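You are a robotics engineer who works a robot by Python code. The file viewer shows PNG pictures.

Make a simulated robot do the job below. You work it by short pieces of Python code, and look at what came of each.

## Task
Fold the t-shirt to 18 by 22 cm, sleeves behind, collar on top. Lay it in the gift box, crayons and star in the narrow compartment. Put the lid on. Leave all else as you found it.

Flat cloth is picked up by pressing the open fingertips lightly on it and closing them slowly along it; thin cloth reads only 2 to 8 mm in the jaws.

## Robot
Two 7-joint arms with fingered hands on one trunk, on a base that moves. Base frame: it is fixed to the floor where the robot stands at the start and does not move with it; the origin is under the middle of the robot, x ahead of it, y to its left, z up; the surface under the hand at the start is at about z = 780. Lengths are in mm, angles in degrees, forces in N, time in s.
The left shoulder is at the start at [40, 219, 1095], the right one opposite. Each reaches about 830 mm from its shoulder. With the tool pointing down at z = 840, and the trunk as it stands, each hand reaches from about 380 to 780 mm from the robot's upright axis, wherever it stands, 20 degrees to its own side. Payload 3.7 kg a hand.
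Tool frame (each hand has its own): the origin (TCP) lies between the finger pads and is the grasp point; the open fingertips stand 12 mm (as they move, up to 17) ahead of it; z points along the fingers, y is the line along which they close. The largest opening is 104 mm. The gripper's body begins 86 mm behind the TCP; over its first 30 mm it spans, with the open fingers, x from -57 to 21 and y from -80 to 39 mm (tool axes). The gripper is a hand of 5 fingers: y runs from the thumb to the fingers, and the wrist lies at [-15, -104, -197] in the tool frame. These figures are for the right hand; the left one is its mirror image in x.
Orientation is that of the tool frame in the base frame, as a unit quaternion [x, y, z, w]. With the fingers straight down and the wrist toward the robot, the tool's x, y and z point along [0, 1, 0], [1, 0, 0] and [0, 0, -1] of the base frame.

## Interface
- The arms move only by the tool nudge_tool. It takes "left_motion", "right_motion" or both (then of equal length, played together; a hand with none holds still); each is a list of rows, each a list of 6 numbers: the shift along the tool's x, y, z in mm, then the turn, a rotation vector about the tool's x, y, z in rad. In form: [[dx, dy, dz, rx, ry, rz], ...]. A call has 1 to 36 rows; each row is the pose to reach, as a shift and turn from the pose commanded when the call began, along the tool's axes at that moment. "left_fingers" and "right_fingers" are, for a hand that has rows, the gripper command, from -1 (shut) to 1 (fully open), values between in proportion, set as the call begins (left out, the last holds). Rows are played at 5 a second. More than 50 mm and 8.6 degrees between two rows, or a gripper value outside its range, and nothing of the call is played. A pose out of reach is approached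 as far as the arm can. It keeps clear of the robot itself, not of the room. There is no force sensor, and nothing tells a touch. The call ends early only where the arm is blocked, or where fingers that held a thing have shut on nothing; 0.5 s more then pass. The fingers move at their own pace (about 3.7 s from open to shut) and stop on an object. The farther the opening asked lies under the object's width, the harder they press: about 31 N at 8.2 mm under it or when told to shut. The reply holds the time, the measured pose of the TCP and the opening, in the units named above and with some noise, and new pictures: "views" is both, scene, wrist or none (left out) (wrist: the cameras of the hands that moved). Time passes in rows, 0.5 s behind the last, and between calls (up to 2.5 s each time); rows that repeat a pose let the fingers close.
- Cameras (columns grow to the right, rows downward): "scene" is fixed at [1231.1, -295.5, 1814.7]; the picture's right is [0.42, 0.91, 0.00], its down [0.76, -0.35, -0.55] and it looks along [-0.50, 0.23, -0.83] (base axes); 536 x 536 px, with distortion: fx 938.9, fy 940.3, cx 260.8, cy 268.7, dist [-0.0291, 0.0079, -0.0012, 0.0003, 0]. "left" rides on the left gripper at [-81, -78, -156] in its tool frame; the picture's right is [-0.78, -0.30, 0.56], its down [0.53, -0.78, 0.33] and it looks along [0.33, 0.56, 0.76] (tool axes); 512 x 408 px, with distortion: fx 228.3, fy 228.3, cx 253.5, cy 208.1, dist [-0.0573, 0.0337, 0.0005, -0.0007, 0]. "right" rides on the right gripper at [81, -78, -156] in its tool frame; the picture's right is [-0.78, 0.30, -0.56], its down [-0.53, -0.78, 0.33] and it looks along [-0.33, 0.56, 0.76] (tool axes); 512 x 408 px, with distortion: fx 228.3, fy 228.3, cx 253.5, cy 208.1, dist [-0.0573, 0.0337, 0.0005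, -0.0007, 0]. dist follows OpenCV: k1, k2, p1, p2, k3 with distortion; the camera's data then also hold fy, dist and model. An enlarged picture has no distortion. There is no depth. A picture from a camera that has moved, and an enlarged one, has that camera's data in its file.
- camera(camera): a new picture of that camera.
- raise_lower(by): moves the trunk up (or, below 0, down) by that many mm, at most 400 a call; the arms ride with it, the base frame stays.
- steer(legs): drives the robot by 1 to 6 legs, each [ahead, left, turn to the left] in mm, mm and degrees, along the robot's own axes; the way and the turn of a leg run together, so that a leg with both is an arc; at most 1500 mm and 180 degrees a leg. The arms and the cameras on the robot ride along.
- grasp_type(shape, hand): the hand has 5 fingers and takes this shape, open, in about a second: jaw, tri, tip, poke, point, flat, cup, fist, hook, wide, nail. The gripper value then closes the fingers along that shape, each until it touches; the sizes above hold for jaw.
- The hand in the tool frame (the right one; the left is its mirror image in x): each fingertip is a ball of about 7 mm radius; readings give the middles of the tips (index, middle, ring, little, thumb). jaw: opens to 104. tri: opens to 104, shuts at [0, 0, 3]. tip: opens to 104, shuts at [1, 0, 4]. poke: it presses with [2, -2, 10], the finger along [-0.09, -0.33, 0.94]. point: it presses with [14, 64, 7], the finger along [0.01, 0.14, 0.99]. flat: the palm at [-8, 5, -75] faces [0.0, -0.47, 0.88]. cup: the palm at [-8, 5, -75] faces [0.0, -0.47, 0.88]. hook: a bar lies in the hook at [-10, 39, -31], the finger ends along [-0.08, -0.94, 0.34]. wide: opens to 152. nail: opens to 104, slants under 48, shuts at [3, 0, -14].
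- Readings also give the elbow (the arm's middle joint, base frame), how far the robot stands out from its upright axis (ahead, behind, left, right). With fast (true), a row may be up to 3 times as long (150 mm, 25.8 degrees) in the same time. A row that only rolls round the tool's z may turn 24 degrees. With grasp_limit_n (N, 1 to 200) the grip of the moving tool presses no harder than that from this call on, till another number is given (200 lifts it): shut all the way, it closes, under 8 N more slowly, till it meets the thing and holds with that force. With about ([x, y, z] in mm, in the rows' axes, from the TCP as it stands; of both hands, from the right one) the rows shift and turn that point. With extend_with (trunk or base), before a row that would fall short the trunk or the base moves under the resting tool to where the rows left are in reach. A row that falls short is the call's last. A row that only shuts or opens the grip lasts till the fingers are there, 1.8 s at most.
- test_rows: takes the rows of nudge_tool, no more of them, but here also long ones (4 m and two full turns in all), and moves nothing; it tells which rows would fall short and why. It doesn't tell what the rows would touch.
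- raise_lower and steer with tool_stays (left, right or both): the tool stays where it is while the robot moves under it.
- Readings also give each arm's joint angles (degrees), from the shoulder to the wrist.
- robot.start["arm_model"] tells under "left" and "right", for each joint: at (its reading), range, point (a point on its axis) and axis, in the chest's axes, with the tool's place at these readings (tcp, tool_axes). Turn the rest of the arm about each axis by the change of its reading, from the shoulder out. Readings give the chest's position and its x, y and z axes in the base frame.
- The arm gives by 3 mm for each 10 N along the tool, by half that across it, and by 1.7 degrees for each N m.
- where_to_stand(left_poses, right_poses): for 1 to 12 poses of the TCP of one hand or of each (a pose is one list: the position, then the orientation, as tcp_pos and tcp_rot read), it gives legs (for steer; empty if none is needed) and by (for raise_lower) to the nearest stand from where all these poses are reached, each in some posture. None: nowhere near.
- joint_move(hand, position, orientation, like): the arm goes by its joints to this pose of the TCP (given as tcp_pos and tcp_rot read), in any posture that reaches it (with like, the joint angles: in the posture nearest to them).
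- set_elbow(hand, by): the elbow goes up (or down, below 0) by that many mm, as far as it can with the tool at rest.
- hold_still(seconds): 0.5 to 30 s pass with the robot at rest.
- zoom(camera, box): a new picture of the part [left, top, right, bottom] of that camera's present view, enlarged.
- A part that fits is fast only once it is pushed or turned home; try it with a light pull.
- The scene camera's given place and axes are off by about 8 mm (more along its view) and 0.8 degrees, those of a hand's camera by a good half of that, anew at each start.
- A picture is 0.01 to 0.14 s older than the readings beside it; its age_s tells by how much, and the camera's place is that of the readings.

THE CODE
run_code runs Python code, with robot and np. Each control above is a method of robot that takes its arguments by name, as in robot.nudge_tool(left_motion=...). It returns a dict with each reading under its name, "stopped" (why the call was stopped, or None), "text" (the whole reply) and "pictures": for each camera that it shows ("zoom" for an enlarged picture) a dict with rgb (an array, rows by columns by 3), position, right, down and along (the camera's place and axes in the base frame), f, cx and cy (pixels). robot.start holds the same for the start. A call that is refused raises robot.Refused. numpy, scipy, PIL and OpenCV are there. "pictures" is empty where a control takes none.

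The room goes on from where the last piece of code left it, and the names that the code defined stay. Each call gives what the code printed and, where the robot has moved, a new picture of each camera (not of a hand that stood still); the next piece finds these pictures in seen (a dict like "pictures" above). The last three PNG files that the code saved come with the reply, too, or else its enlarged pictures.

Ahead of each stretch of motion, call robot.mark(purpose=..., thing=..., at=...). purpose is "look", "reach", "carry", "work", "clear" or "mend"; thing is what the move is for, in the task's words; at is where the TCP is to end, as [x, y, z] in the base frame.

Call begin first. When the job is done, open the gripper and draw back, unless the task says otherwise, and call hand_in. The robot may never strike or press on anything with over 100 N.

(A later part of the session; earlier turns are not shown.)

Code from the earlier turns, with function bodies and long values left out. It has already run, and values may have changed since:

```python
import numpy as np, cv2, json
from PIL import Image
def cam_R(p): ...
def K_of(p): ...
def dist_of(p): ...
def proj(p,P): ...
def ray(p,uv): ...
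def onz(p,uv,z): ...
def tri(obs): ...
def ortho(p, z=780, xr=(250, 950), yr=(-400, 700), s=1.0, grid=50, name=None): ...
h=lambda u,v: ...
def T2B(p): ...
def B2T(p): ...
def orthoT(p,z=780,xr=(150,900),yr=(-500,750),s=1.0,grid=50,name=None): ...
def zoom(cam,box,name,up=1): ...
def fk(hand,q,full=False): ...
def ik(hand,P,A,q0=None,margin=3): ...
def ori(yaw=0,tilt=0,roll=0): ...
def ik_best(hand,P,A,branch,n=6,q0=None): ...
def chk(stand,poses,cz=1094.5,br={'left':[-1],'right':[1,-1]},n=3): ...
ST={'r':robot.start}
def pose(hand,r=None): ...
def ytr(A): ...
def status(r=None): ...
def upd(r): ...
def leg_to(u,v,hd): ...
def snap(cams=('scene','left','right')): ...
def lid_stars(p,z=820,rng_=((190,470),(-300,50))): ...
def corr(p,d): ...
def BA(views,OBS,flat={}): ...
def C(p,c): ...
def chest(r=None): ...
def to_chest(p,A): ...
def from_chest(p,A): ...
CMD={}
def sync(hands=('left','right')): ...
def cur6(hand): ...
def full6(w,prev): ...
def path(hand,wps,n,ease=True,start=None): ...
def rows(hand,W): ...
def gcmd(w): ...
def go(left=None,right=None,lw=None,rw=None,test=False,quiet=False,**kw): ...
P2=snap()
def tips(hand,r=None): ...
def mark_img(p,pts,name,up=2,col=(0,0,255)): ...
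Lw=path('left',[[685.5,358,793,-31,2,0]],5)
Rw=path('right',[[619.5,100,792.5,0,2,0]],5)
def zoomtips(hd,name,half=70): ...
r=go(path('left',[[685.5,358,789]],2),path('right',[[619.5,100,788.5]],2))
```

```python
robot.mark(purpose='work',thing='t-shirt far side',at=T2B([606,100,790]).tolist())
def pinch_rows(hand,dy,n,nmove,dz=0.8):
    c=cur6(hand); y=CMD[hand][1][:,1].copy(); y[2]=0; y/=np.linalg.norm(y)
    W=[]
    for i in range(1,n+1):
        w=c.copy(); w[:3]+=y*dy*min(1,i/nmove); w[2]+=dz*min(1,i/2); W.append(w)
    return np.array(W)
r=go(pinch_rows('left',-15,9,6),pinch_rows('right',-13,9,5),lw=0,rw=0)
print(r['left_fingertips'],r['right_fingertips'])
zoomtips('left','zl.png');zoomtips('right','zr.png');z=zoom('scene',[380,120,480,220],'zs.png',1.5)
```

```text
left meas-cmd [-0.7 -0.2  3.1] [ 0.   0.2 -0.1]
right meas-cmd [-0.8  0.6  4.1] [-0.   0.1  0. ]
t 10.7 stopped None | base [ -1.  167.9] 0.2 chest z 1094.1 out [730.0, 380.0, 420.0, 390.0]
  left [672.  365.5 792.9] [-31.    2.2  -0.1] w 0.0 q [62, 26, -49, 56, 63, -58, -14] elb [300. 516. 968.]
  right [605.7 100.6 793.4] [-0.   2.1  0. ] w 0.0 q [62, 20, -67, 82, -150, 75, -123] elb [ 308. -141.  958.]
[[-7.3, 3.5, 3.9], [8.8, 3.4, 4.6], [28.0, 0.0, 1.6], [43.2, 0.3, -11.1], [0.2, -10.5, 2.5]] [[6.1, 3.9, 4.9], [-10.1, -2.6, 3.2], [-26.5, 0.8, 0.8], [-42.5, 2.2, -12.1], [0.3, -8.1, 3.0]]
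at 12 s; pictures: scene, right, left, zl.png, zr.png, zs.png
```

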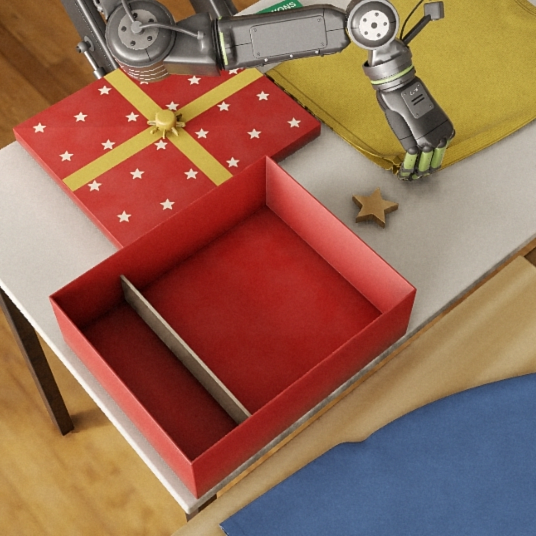

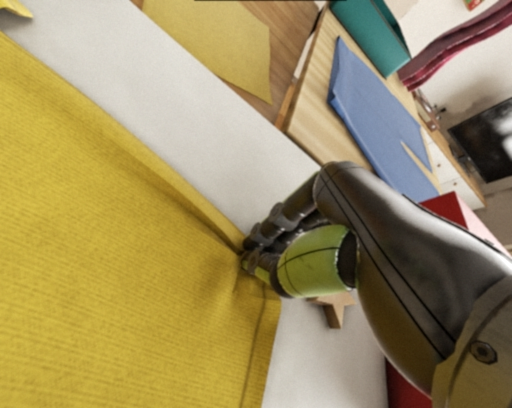

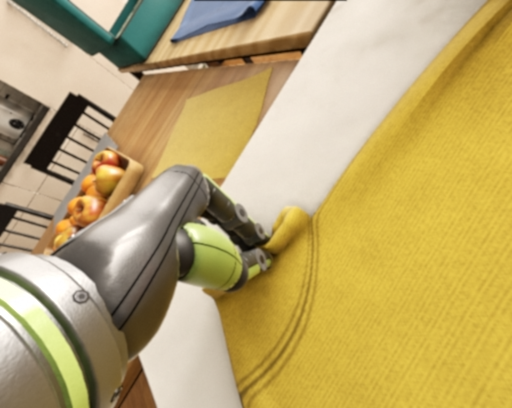

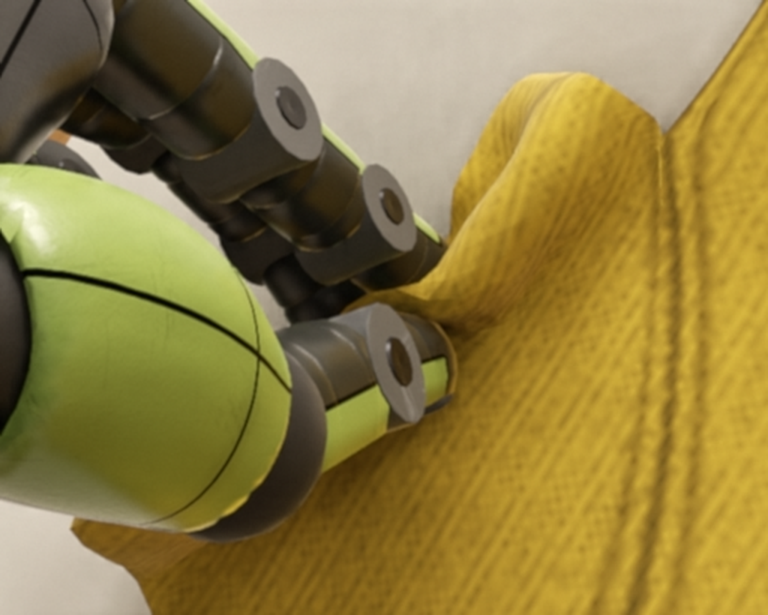

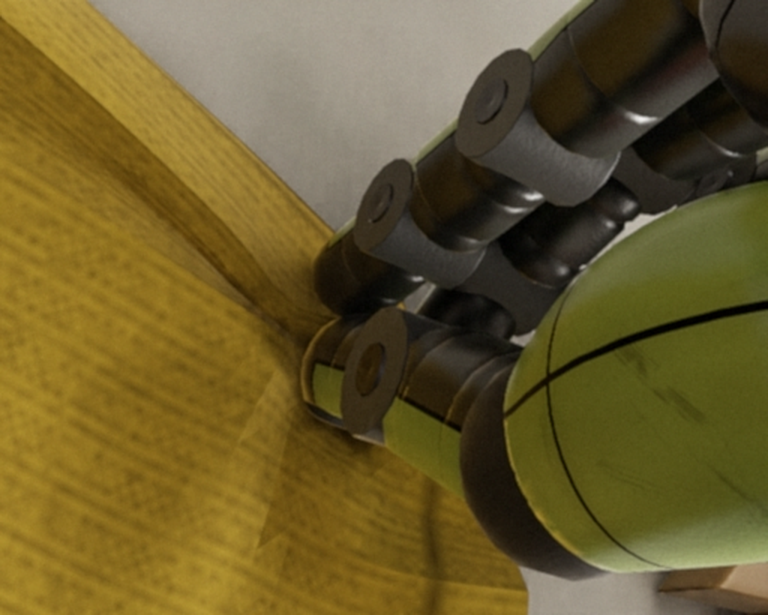

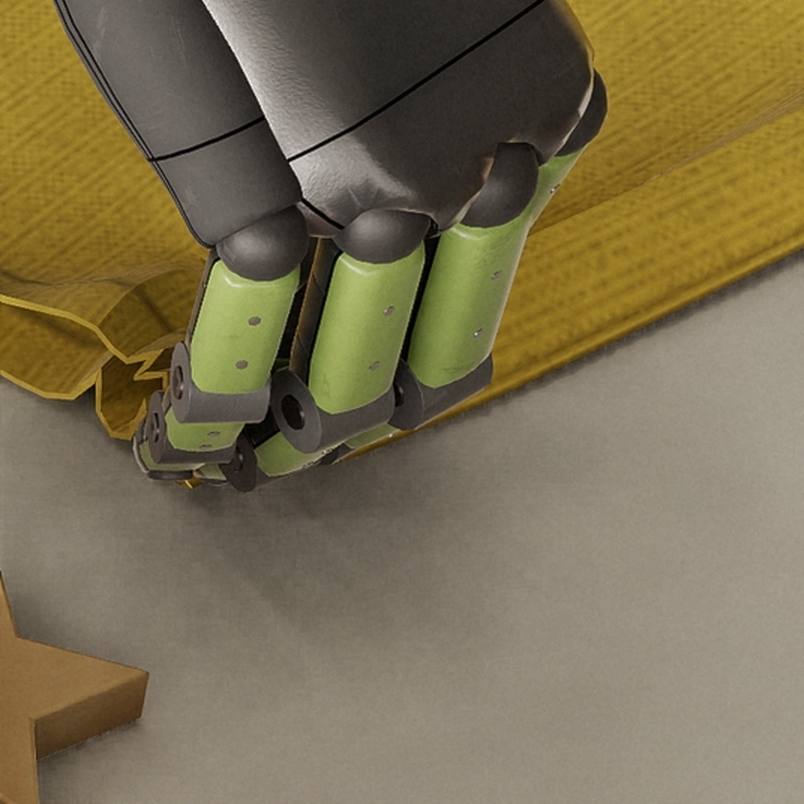

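```python
robot.mark(purpose='work',thing='t-shirt far side',at=T2B([540,100,803]).tolist())
Lw=path('left',[[668,366,803,-29,3,0],[645,367,840,-21,7,0]],5,ease=False)
Rw=path('right',[[604,100,800,0,3,0],[591,100,820,0,6,0]],5,ease=False)
r=go(Lw,Rw)
print(r['left_fingertips'],r['right_fingertips'])
zoomtips('left','zl.png',110);zoomtips('right','zr.png',110);z=zoom('scene',[336,30,536,230],'zs.png',1.5)
```

```text
left meas-cmd [-1.6  0.2  1.3] [ 0.   0.1 -0.4]
right meas-cmd [-1.2  0.3  1.7] [-0.   0.1  0. ]
t 13.0 stopped None | base [ -1.  167.9] 0.2 chest z 1095.0 out [690.0, 380.0, 470.0, 400.0]
  left [643.4 367.2 841.3] [-21.    7.1  -0.4] w 0.0 q [59, 36, -50, 79, 53, -60, 11] elb [273. 561. 968.]
  right [589.8 100.3 821.7] [-0.   6.1  0. ] w 0.0 q [61, 23, -66, 92, -154, 79, -120] elb [ 303. -157.  959.]
[[-7.3, 3.5, 3.9], [8.8, 3.4, 4.6], [28.0, 0.0, 1.6], [43.2, 0.3, -11.1], [0.2, -10.5, 2.5]] [[6.0, 5.2, 4.8], [-10.1, -2.6, 3.2], [-26.5, 0.8, 0.8], [-42.5, 2.2, -12.1], [2.7, -8.1, 2.6]]
at 14 s; pictures: scene, right, left, zl.png, zr.png, zs.png
```

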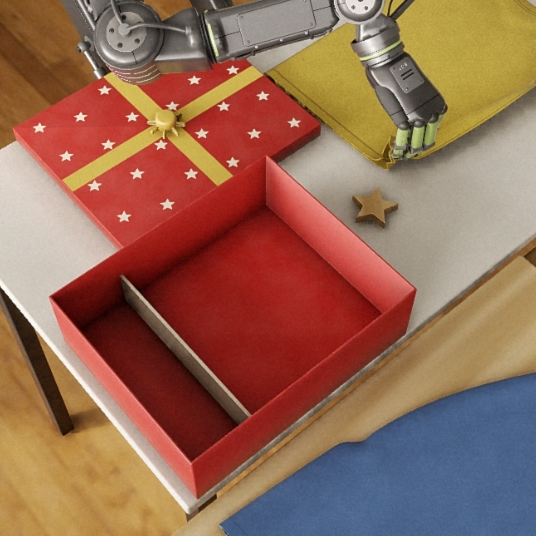

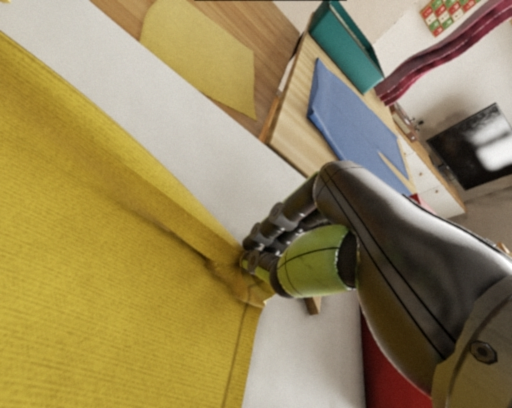

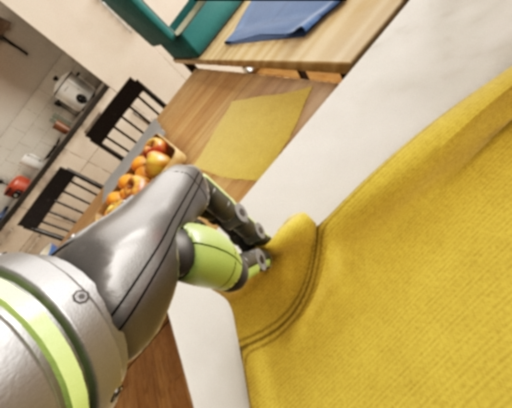

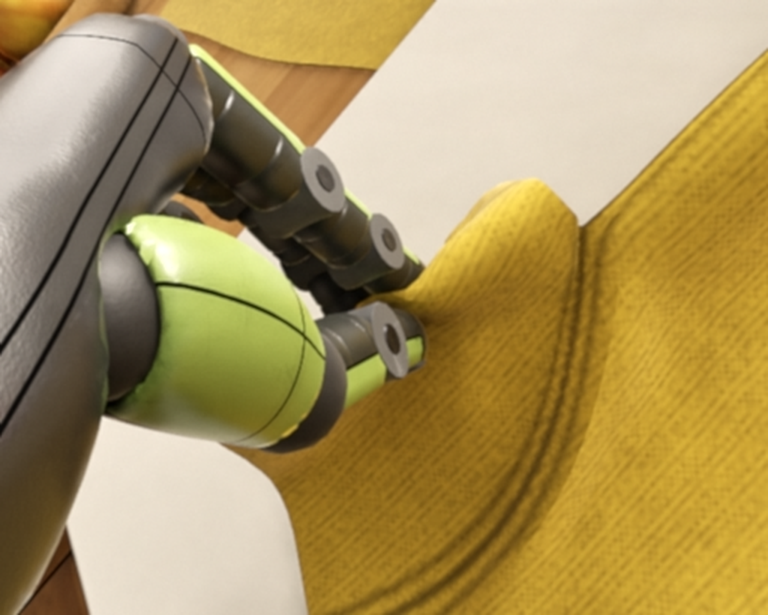

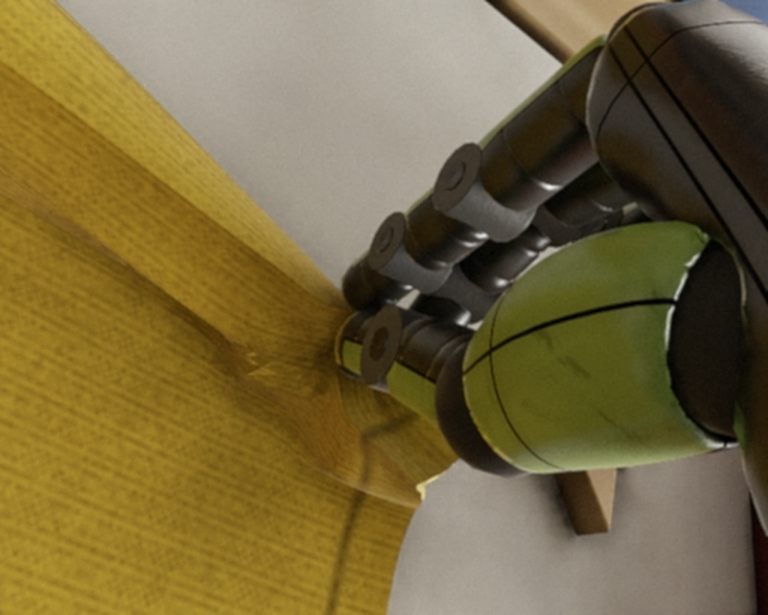

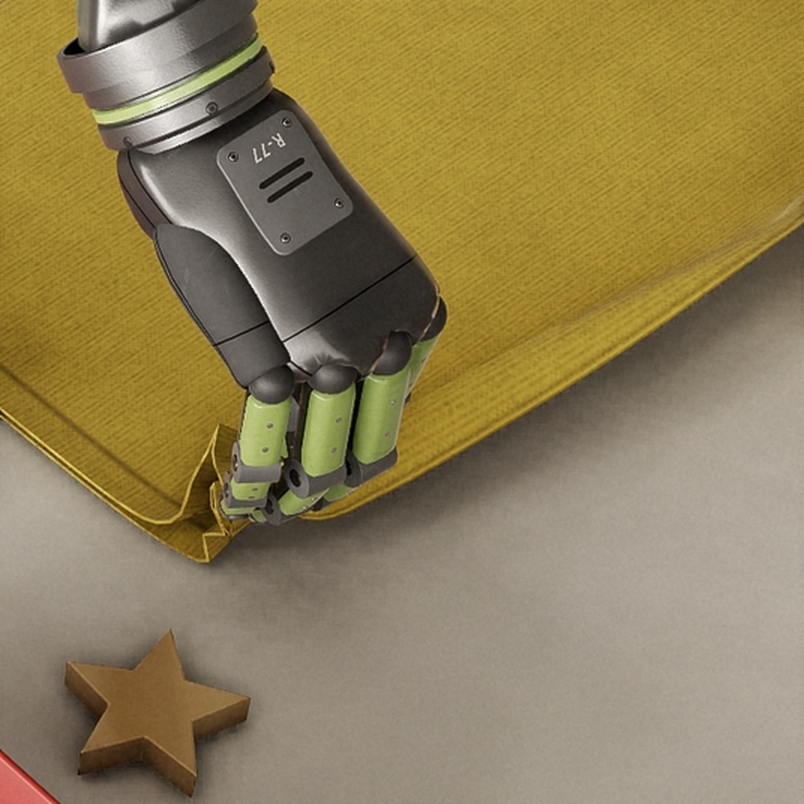

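```python
Lw=path('left',[[610,367,863,-12,11,0],[570,367,870,-3,15,0],[525,367,860,6,20,0],[490,367,838,13,24,0],[475,367,815,16,27,0]],12,ease=False)
Rw=path('right',[[580,100,828,0,8,0],[568,100,831,0,11,0],[555,100,828,0,14,0],[544,100,820,0,16,0],[538,100,810,0,18,0]],12,ease=False)
t=go(Lw,Rw,test=True)
if 'every row is in reach' in t['text']:
    r=go(Lw,Rw)
    P3=snap()
    orthoT(C(P3['scene'],'S'),z=788,xr=(280,720),yr=(0,560),s=1.8,name='o_scene.png')
    zoomtips('left','zl.png',130);zoomtips('right','zr.png',130)
```

```text
every row is in reach
left fingertips at the last pose, as now bent (base frame): [[368.0, 476.0, 814.0], [360.0, 489.0, 814.0], [347.0, 503.0, 815.0], [334.0, 514.0, 827.0], [354.0, 475.0, 809.0]]
right fingertips at the last pose, as now bent (base frame): [[496.0, 246.0, 808.0], [494.0, 228.0, 807.0], [499.0, 213.0, 810.0], [501.0, 197.0, 823.0], [485.0, 239.0, 806.0]]
left meas-cmd [-1.9 -0.   1.4] [ 0.3 -0.  -0.3]
right meas-cmd [-0.7  0.2  1.2] [-0.1 -0.3 -0.1]
t 19.3 stopped None | base [ -1.  167.9] 0.2 chest z 1093.7 out [570.0, 380.0, 500.0, 430.0]
  left [473.1 367.  816.4] [16.3 27.  -0.3] w 0.0 q [30, 43, -56, 129, -14, -91, 76] elb [171. 592. 889.]
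  right [537.3 100.2 811.2] [-0.1 17.7 -0.1] w 0.0 q [73, 31, -95, 109, -163, 78, -90] elb [ 306. -197. 1013.]
at 20 s; pictures: scene, right, left, o_scene.png, zl.png, zr.png
```

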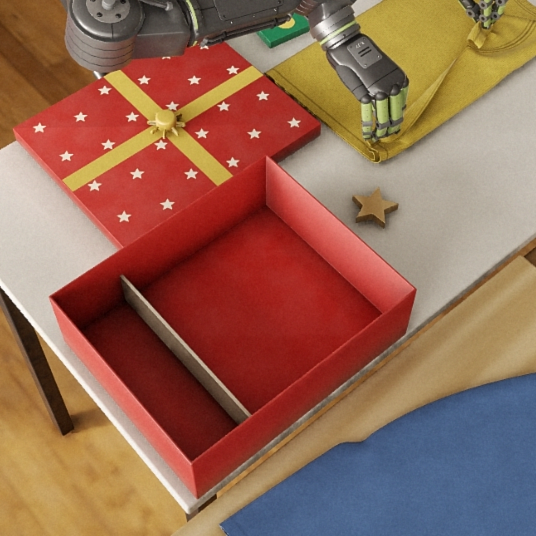

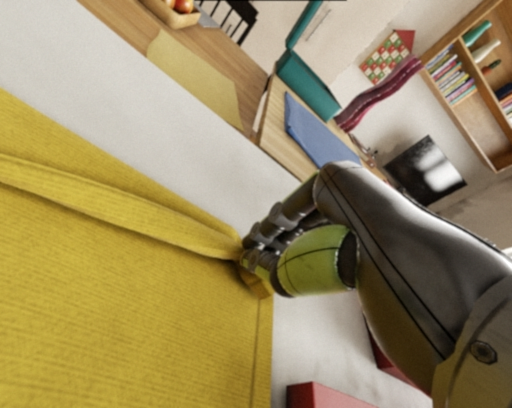

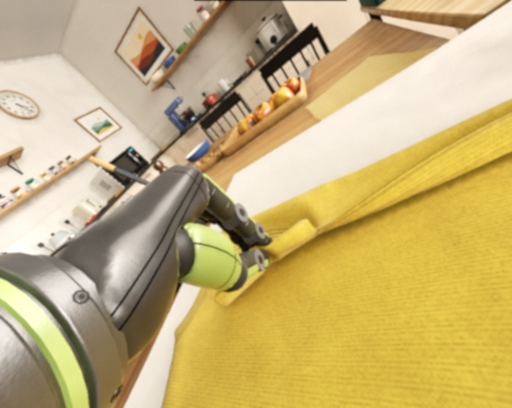

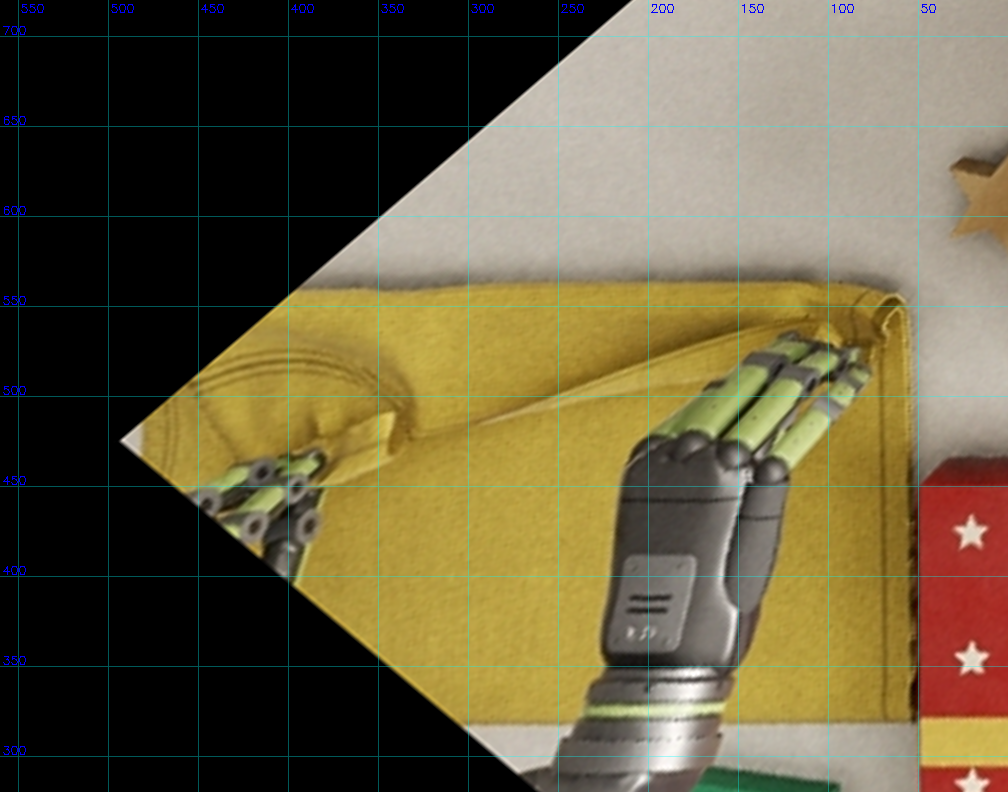

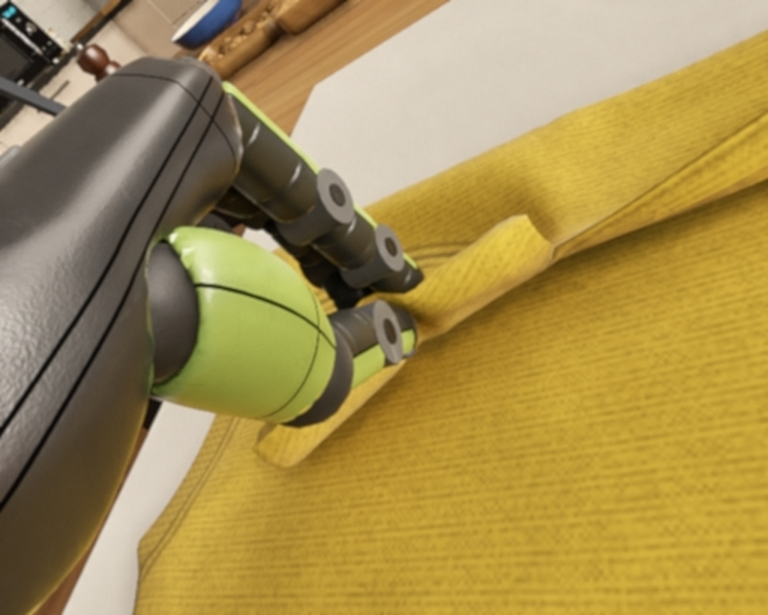

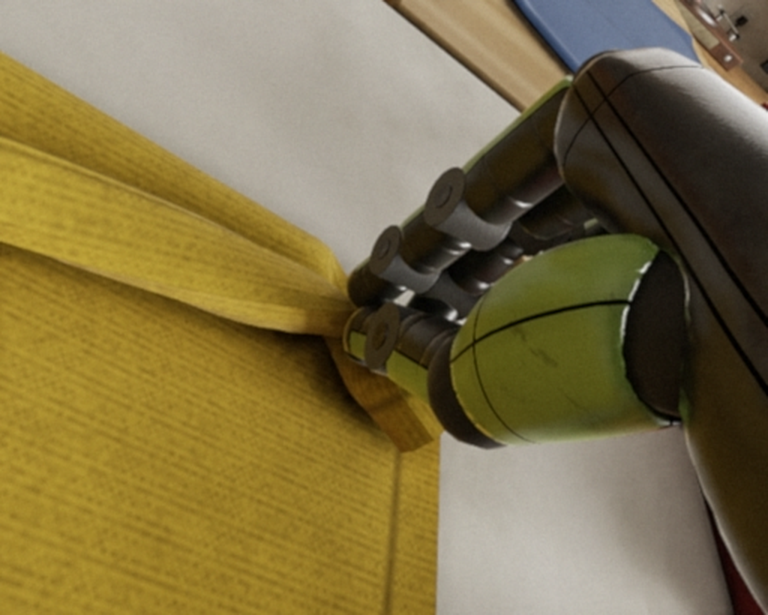

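```python
r=go(path('left',[[484,367,802,16,16,0]],4),path('right',[[545,100,801,0,12,0]],4),quiet=True)
robot.mark(purpose='clear',thing='t-shirt far side',at=T2B([480,100,830]).tolist())
Lw=np.r_[path('left',[[480,366,802,16,12,0]],3,ease=False),path('left',[[425,350,802,16,10,0],[405,345,825,16,6,0]],8,start=[480,366,802,16,12,0],ease=False)]
Rw=np.r_[path('right',[[541,100,801,0,10,0]],3,ease=False),path('right',[[485,100,802,0,8,0],[465,100,825,0,4,0]],8,start=[541,100,801,0,10,0],ease=False)]
r=go(Lw,Rw,lw=26,rw=26)
P4=snap()
orthoT(C(P4['scene'],'S'),z=788,xr=(280,720),yr=(0,560),s=1.8,name='o_scene.png')
z=zoom('scene',[306,0,536,200],'zs.png',1.6)
```

```text
left meas-cmd [-1.3 -0.   0.9] [ 0.2  0.3 -0.2]
right meas-cmd [-1.8  0.   0.4] [ 0.1  0.1 -0.2]
t 25.0 stopped None | base [ -1.  167.9] 0.2 chest z 1094.5 out [520.0, 380.0, 480.0, 440.0]
  left [403.7 345.  825.9] [16.2  6.3 -0.2] w 26.7 q [34, 39, -49, 137, 12, -109, 72] elb [190. 577. 889.]
  right [463.2 100.  825.4] [ 0.1  4.1 -0.2] w 27.1 q [76, 33, -91, 119, -145, 86, -92] elb [ 306. -206. 1030.]
at 25 s; pictures: scene, right, left, o_scene.png, zs.png
```

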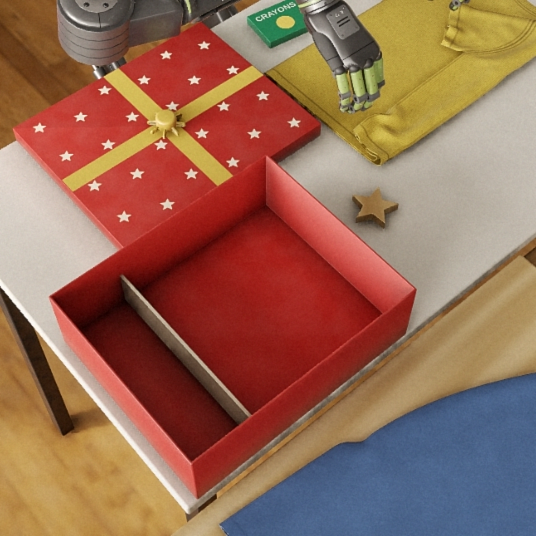

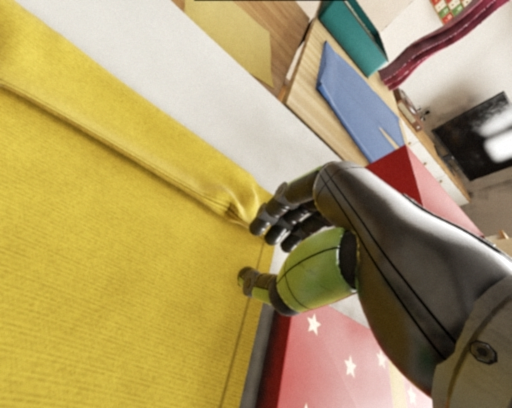

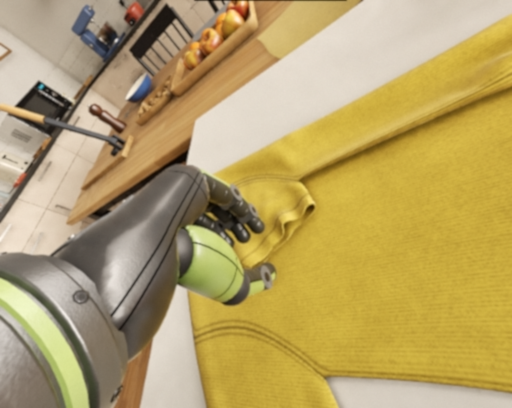

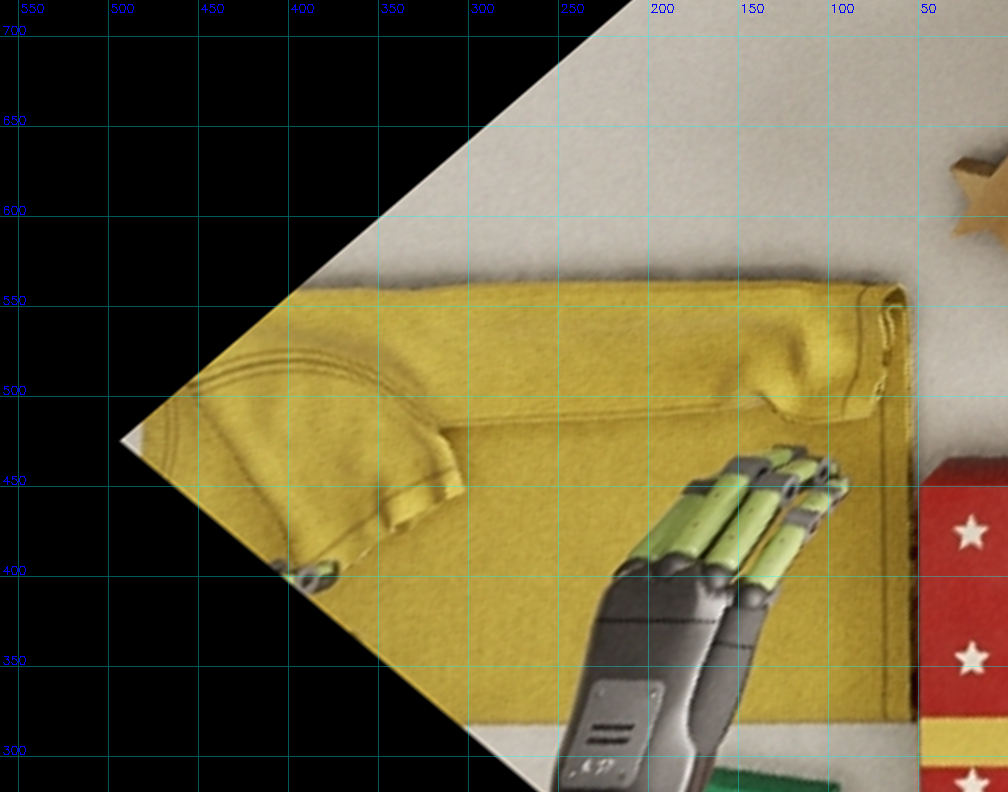

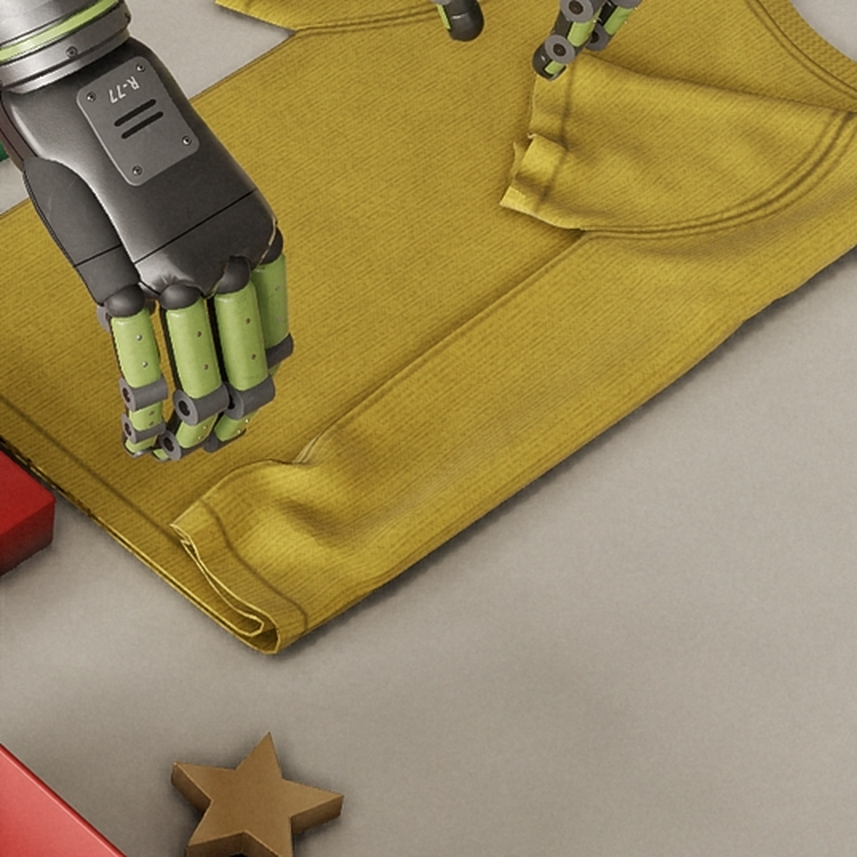

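```python
robot.mark(purpose='reach',thing='t-shirt near sleeve and hem corner',at=T2B([340,100,800]).tolist())
r=upd(robot.steer(legs=[leg_to(-120,168,0.2)])); status(); sync()
P5=snap()
orthoT(C(P5['left'],'L'),z=784,xr=(180,600),yr=(0,560),s=1.8,name='o_left.png')
orthoT(C(P5['right'],'R'),z=784,xr=(180,600),yr=(-100,460),s=1.8,name='o_right.png')
```

```text
t 27.0 stopped None | base [-126.6  169.8] -0.3 chest z 1094.3 out [520.0, 380.0, 480.0, 440.0]
  left [282.1 346.9 825. ] [16.2  6.  -0.1] w 26.7 q [34, 39, -49, 137, 12, -109, 72] elb [ 69. 579. 890.]
  right [341.7 101.3 825.4] [ 0.1  4.1 -0.2] w 27.1 q [76, 33, -91, 119, -145, 86, -92] elb [ 184. -204. 1030.]
at 27 s; pictures: scene, right, left, o_left.png, o_right.png
```

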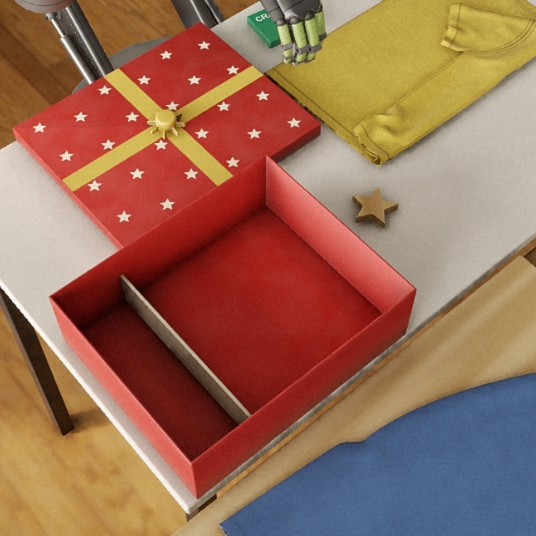

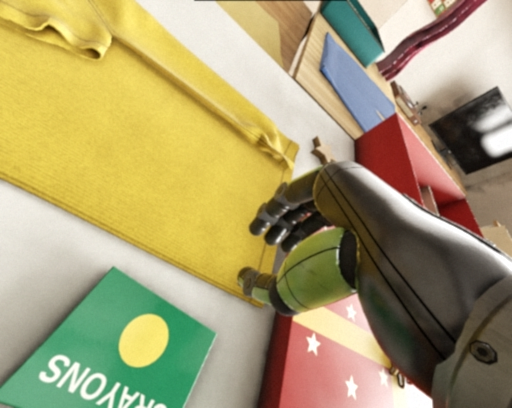

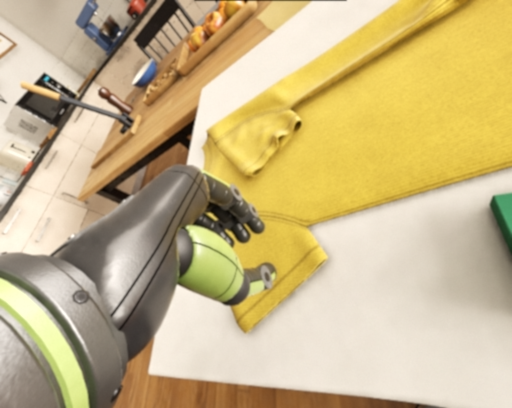

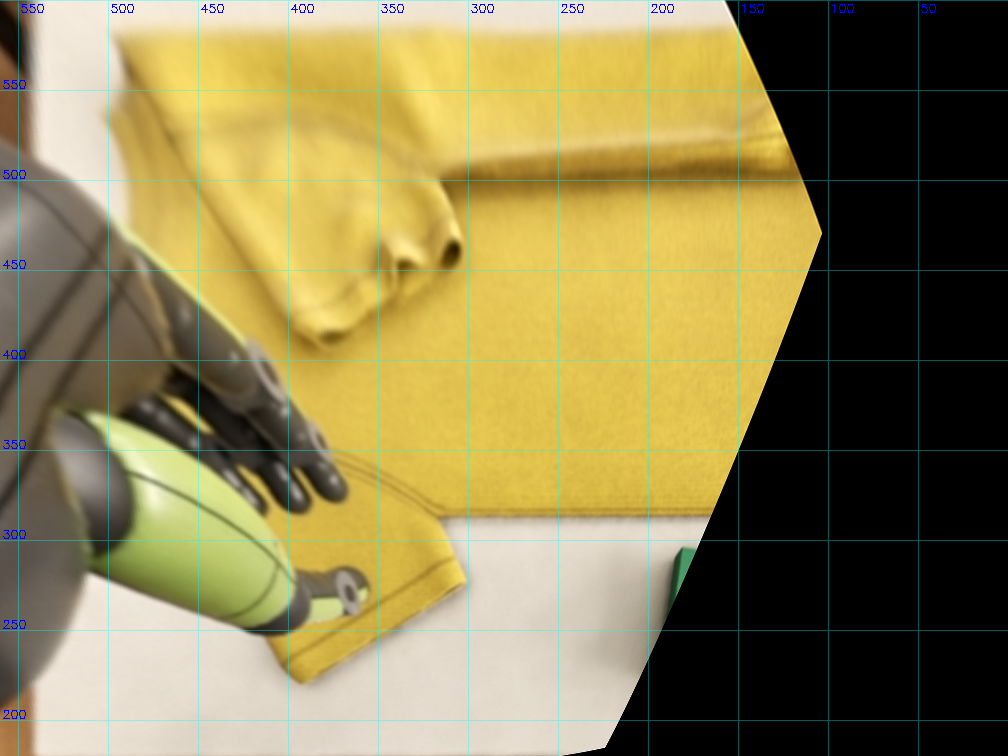

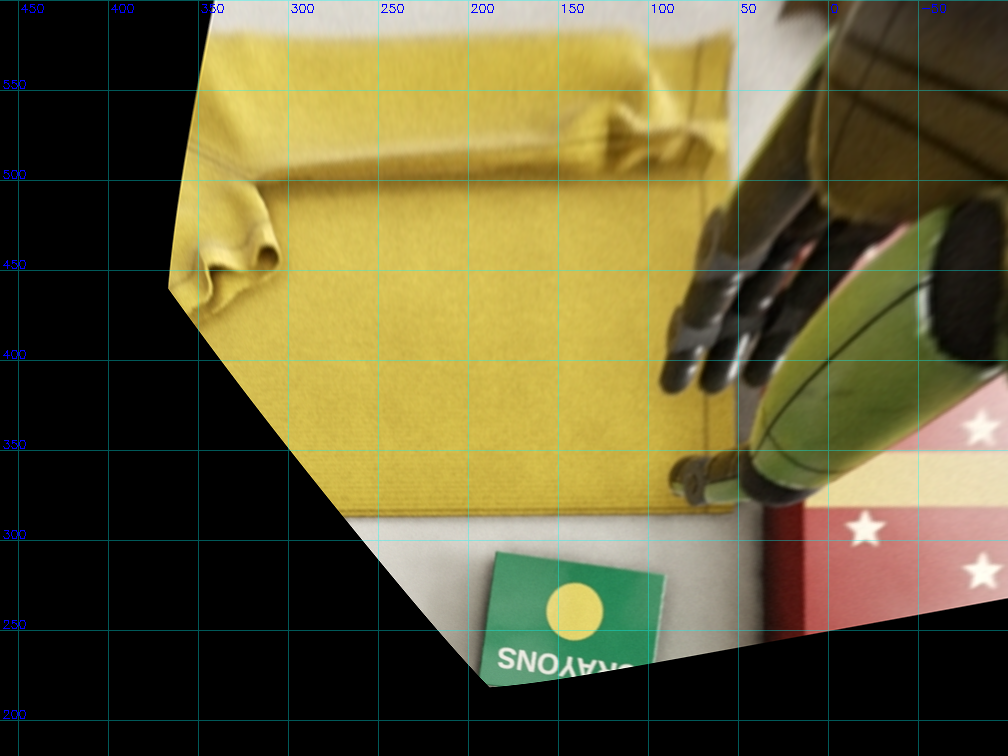

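```python
Lp=[[279,361,805,30,2,0],[279,361,791,31,2,0],[292,369,791,31,2,0],[320,369,842,20,-5,0],[375,369,868,0,-12,0],[430,369,845,-14,-18,0],[450,369,810,-18,-20,0],[520,350,803,-18,-8,0]]
Rp=[[340.5,100,805,0,2,0],[340.5,100,791,0,2,0],[352,100,791,0,2,0],[360,100,812,0,-4,0],[374,100,820,0,-10,0],[388,100,815,0,-15,0],[394,100,806,0,-18,0],[460,100,803,0,-8,0]]
t=go(Lp,Rp,test=True)
if 'every row is in reach' in t['text']:
    r=go(path('left',[[279.5,360,808,29,3,0],[279,361.5,791,31,2,0]],7),path('right',[[340.5,100,808,0,3,0],[340.5,100,791,0,2,0]],7),lw=41,rw=31)
    print(r['left_fingertips'],r['right_fingertips'])
    zoomtips('left','zl.png');zoomtips('right','zr.png');
```

```text
every row is in reach
left fingertips at the last pose, as now bent (base frame): [[428.0, 468.0, 797.0], [429.0, 485.0, 798.0], [430.0, 502.0, 802.0], [434.0, 516.0, 813.0], [388.0, 475.0, 804.0]]
right fingertips at the last pose, as now bent (base frame): [[434.0, 229.0, 797.0], [438.0, 212.0, 797.0], [443.0, 196.0, 801.0], [451.0, 183.0, 813.0], [397.0, 212.0, 804.0]]
left meas-cmd [-0.5 -0.5  2.1] [ 0.1 -0.  -0.3]
right meas-cmd [-0.   0.   1.3] [ 0.1  0.2 -0.2]
t 28.8 stopped None | base [-126.6  169.8] -0.3 chest z 1094.8 out [530.0, 380.0, 480.0, 440.0]
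  left [278.5 361.  793.1] [31.1  2.  -0.3] w 40.6 q [37, 40, -56, 131, 15, -114, 88] elb [ 78. 581. 899.]
  right [340.5 100.  792.3] [ 0.1  2.2 -0.2] w 30.7 q [73, 33, -93, 116, -147, 83, -92] elb [ 180. -203. 1015.]
[[-5.9, 26.6, 3.4], [10.7, 27.9, 3.5], [28.6, 27.8, 0.7], [41.7, 29.6, -12.5], [0.3, -28.7, 3.0]] [[6.0, 21.9, 3.9], [-11.1, 22.3, 4.1], [-27.7, 22.4, 0.5], [-42.5, 24.5, -11.6], [-0.2, -22.5, 4.1]]
at 29 s; pictures: scene, right, left, zl.png, zr.png
```

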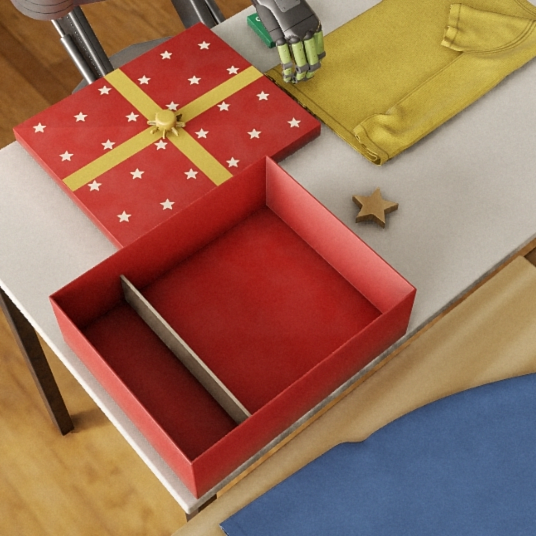

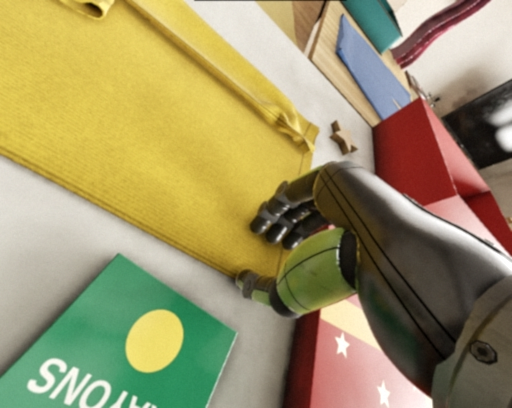

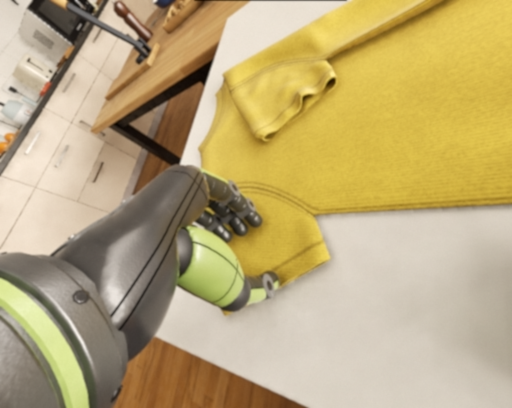

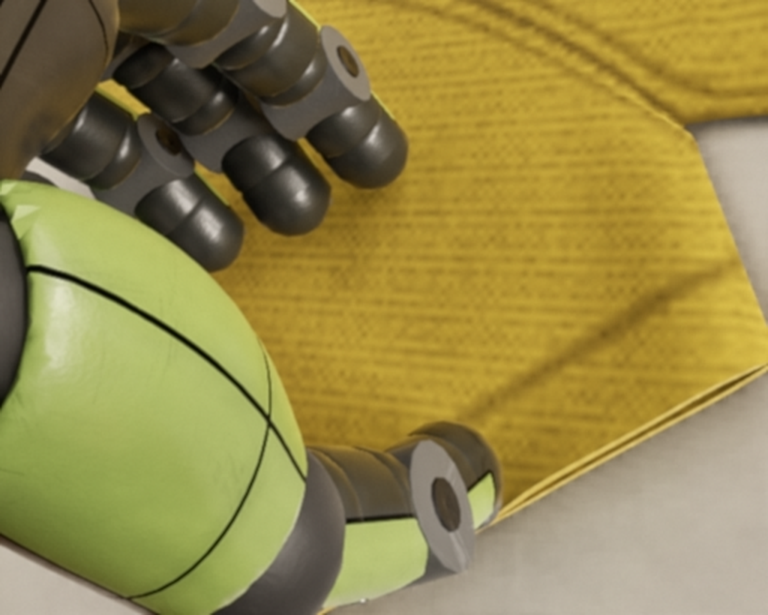

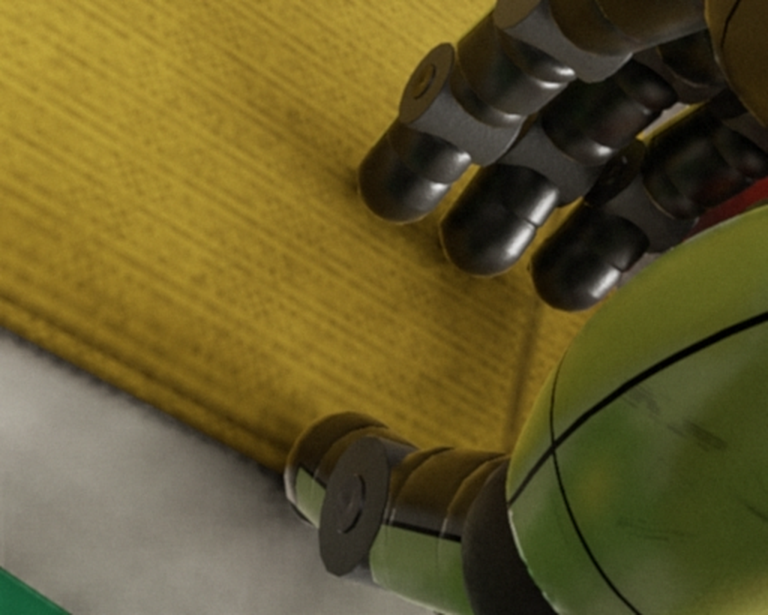

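```python
robot.mark(purpose='work',thing='t-shirt near side',at=T2B([394,100,806]).tolist())
r=go(pinch_rows('left',17,9,7,dz=-0.7),pinch_rows('right',13,9,5,dz=-1),lw=0,rw=0)
print(r['left_fingertips'],r['right_fingertips'])
Lw=path('left',[[297,370,803,29,0,0],[318,370,838,21,-5,0]],5,ease=False)
Rw=path('right',[[355,100,799,0,0,0],[362,100,812,0,-4,0]],5,ease=False)
r=go(Lw,Rw)
zoomtips('left','zl.png',110);zoomtips('right','zr.png',110);z=zoom('scene',[240,0,400,160],'zs.png',1.5)
```

```text
left meas-cmd [ 0.2 -0.5  3. ] [ 0.1 -0.1 -0.4]
right meas-cmd [-0.3  1.1  2.6] [ 0.1  0.3 -0.1]
t 31.0 stopped None | base [-126.6  169.8] -0.3 chest z 1094.7 out [520.0, 380.0, 490.0, 430.0]
  left [293.8 369.8 793.3] [31.1  1.9 -0.4] w 0.0 q [38, 41, -55, 128, 16, -111, 87] elb [ 79. 585. 904.]
  right [353.2 101.1 792.6] [ 0.1  2.3 -0.1] w 0.0 q [74, 32, -93, 113, -146, 81, -93] elb [ 183. -200. 1017.]
[[-6.9, 1.3, 4.4], [7.6, 1.9, 4.2], [28.2, -0.5, 0.7], [42.2, 1.1, -11.8], [0.0, -11.4, 4.6]] [[7.0, 2.5, 3.6], [-10.9, 2.7, 4.8], [-27.8, 0.0, 0.8], [-43.1, 2.4, -12.4], [-1.4, -7.8, 4.3]]
left meas-cmd [-0.   0.2  0.3] [-0.1 -0.   0. ]
right meas-cmd [-0.4  0.9 -0.1] [0.1 0.1 0.2]
t 32.6 stopped None | base [-126.6  169.8] -0.3 chest z 1094.6 out [540.0, 380.0, 490.0, 430.0]
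  left [318.  370.2 838.3] [20.9 -5.   0. ] w 0.0 q [45, 42, -47, 124, 33, -109, 73] elb [100. 589. 930.]
  right [361.6 100.9 811.9] [ 0.1 -3.9  0.2] w 0.0 q [77, 32, -89, 109, -135, 81, -99] elb [ 189. -197. 1033.]
at 33 s; pictures: scene, right, left, zl.png, zr.png, zs.png
```

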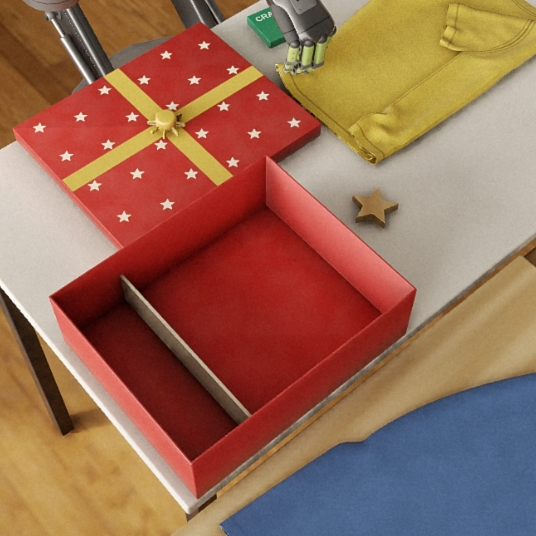

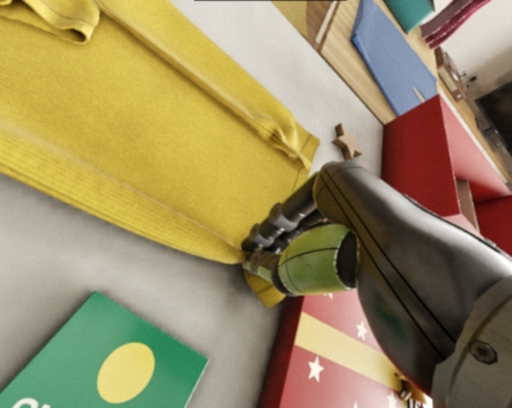

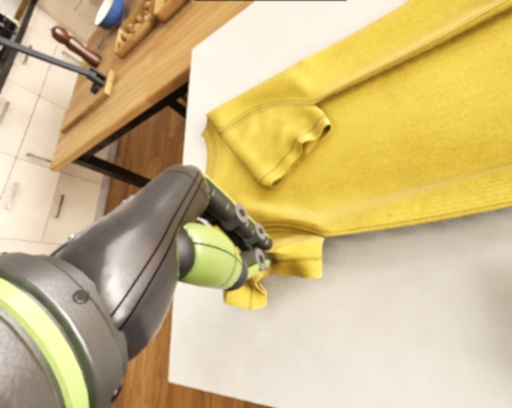

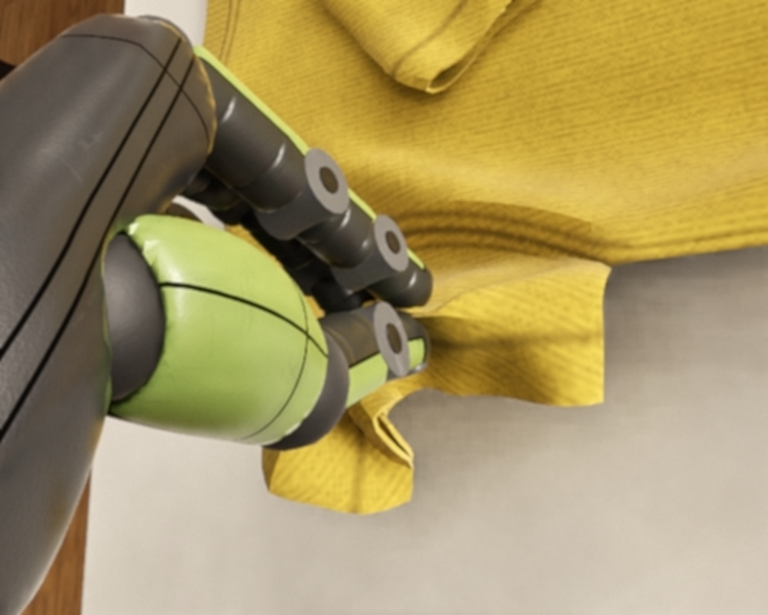

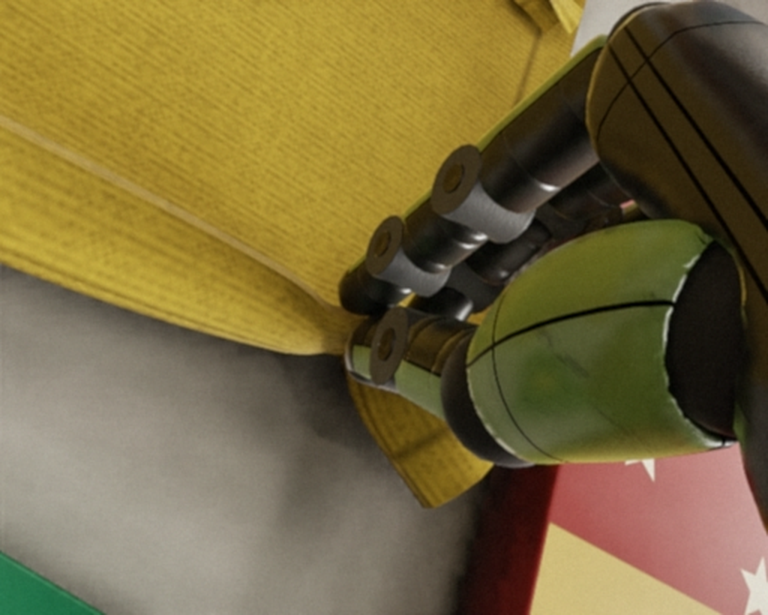

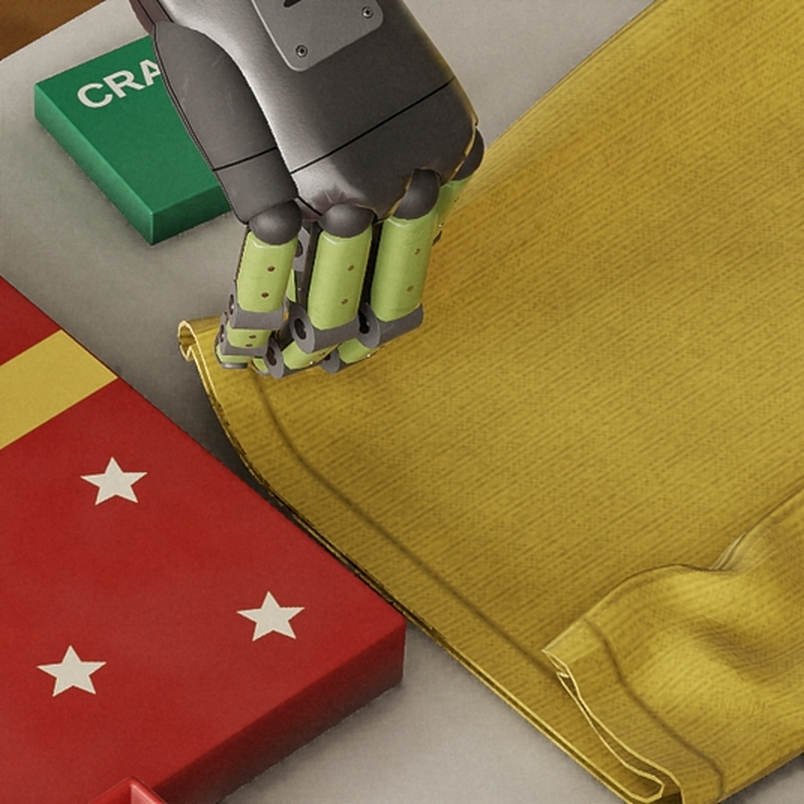

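```python
P6=snap()
orthoT(C(P6['scene'],'S'),z=787,xr=(280,620),yr=(0,520),s=2,name='o_scene.png')
def ymask(img):
    f=img.astype(float); r_,g_,b_=f[...,0],f[...,1],f[...,2]
    return (g_>0.62*r_)&(b_<0.62*g_)&(r_>50)&(r_>0.95*g_)
def far_edge(p,z=787,vs=range(70,400,30)):
    img=orthoT(p,z=z,xr=(480,620),yr=(0,520),s=2,grid=0); m=ymask(img); out=[]
    for v in vs:
        col=m[:,int((520-v)*2)-3:int((520-v)*2)+4].mean(1)>0.5
        i=np.argmax(col); out.append((v,620-i/2))
    return out
print(far_edge(C(P4['scene'],'S')));print(far_edge(C(P6['scene'],'S')))
```

```text
[(70, np.float64(562.0)), (100, np.float64(564.0)), (130, np.float64(564.0)), (160, np.float64(564.5)), (190, np.float64(564.0)), (220, np.float64(563.0)), (250, np.float64(563.0)), (280, np.float64(562.5)), (310, np.float64(560.5)), (340, np.float64(558.0)), (370, np.float64(558.5))]
[(70, np.float64(557.0)), (100, np.float64(559.0)), (130, np.float64(560.0)), (160, np.float64(560.5)), (190, np.float64(560.5)), (220, np.float64(560.0)), (250, np.float64(560.0)), (280, np.float64(559.5)), (310, np.float64(558.0)), (340, np.float64(556.0)), (370, np.float64(556.5))]
at 34 s; pictures: o_scene.png
```

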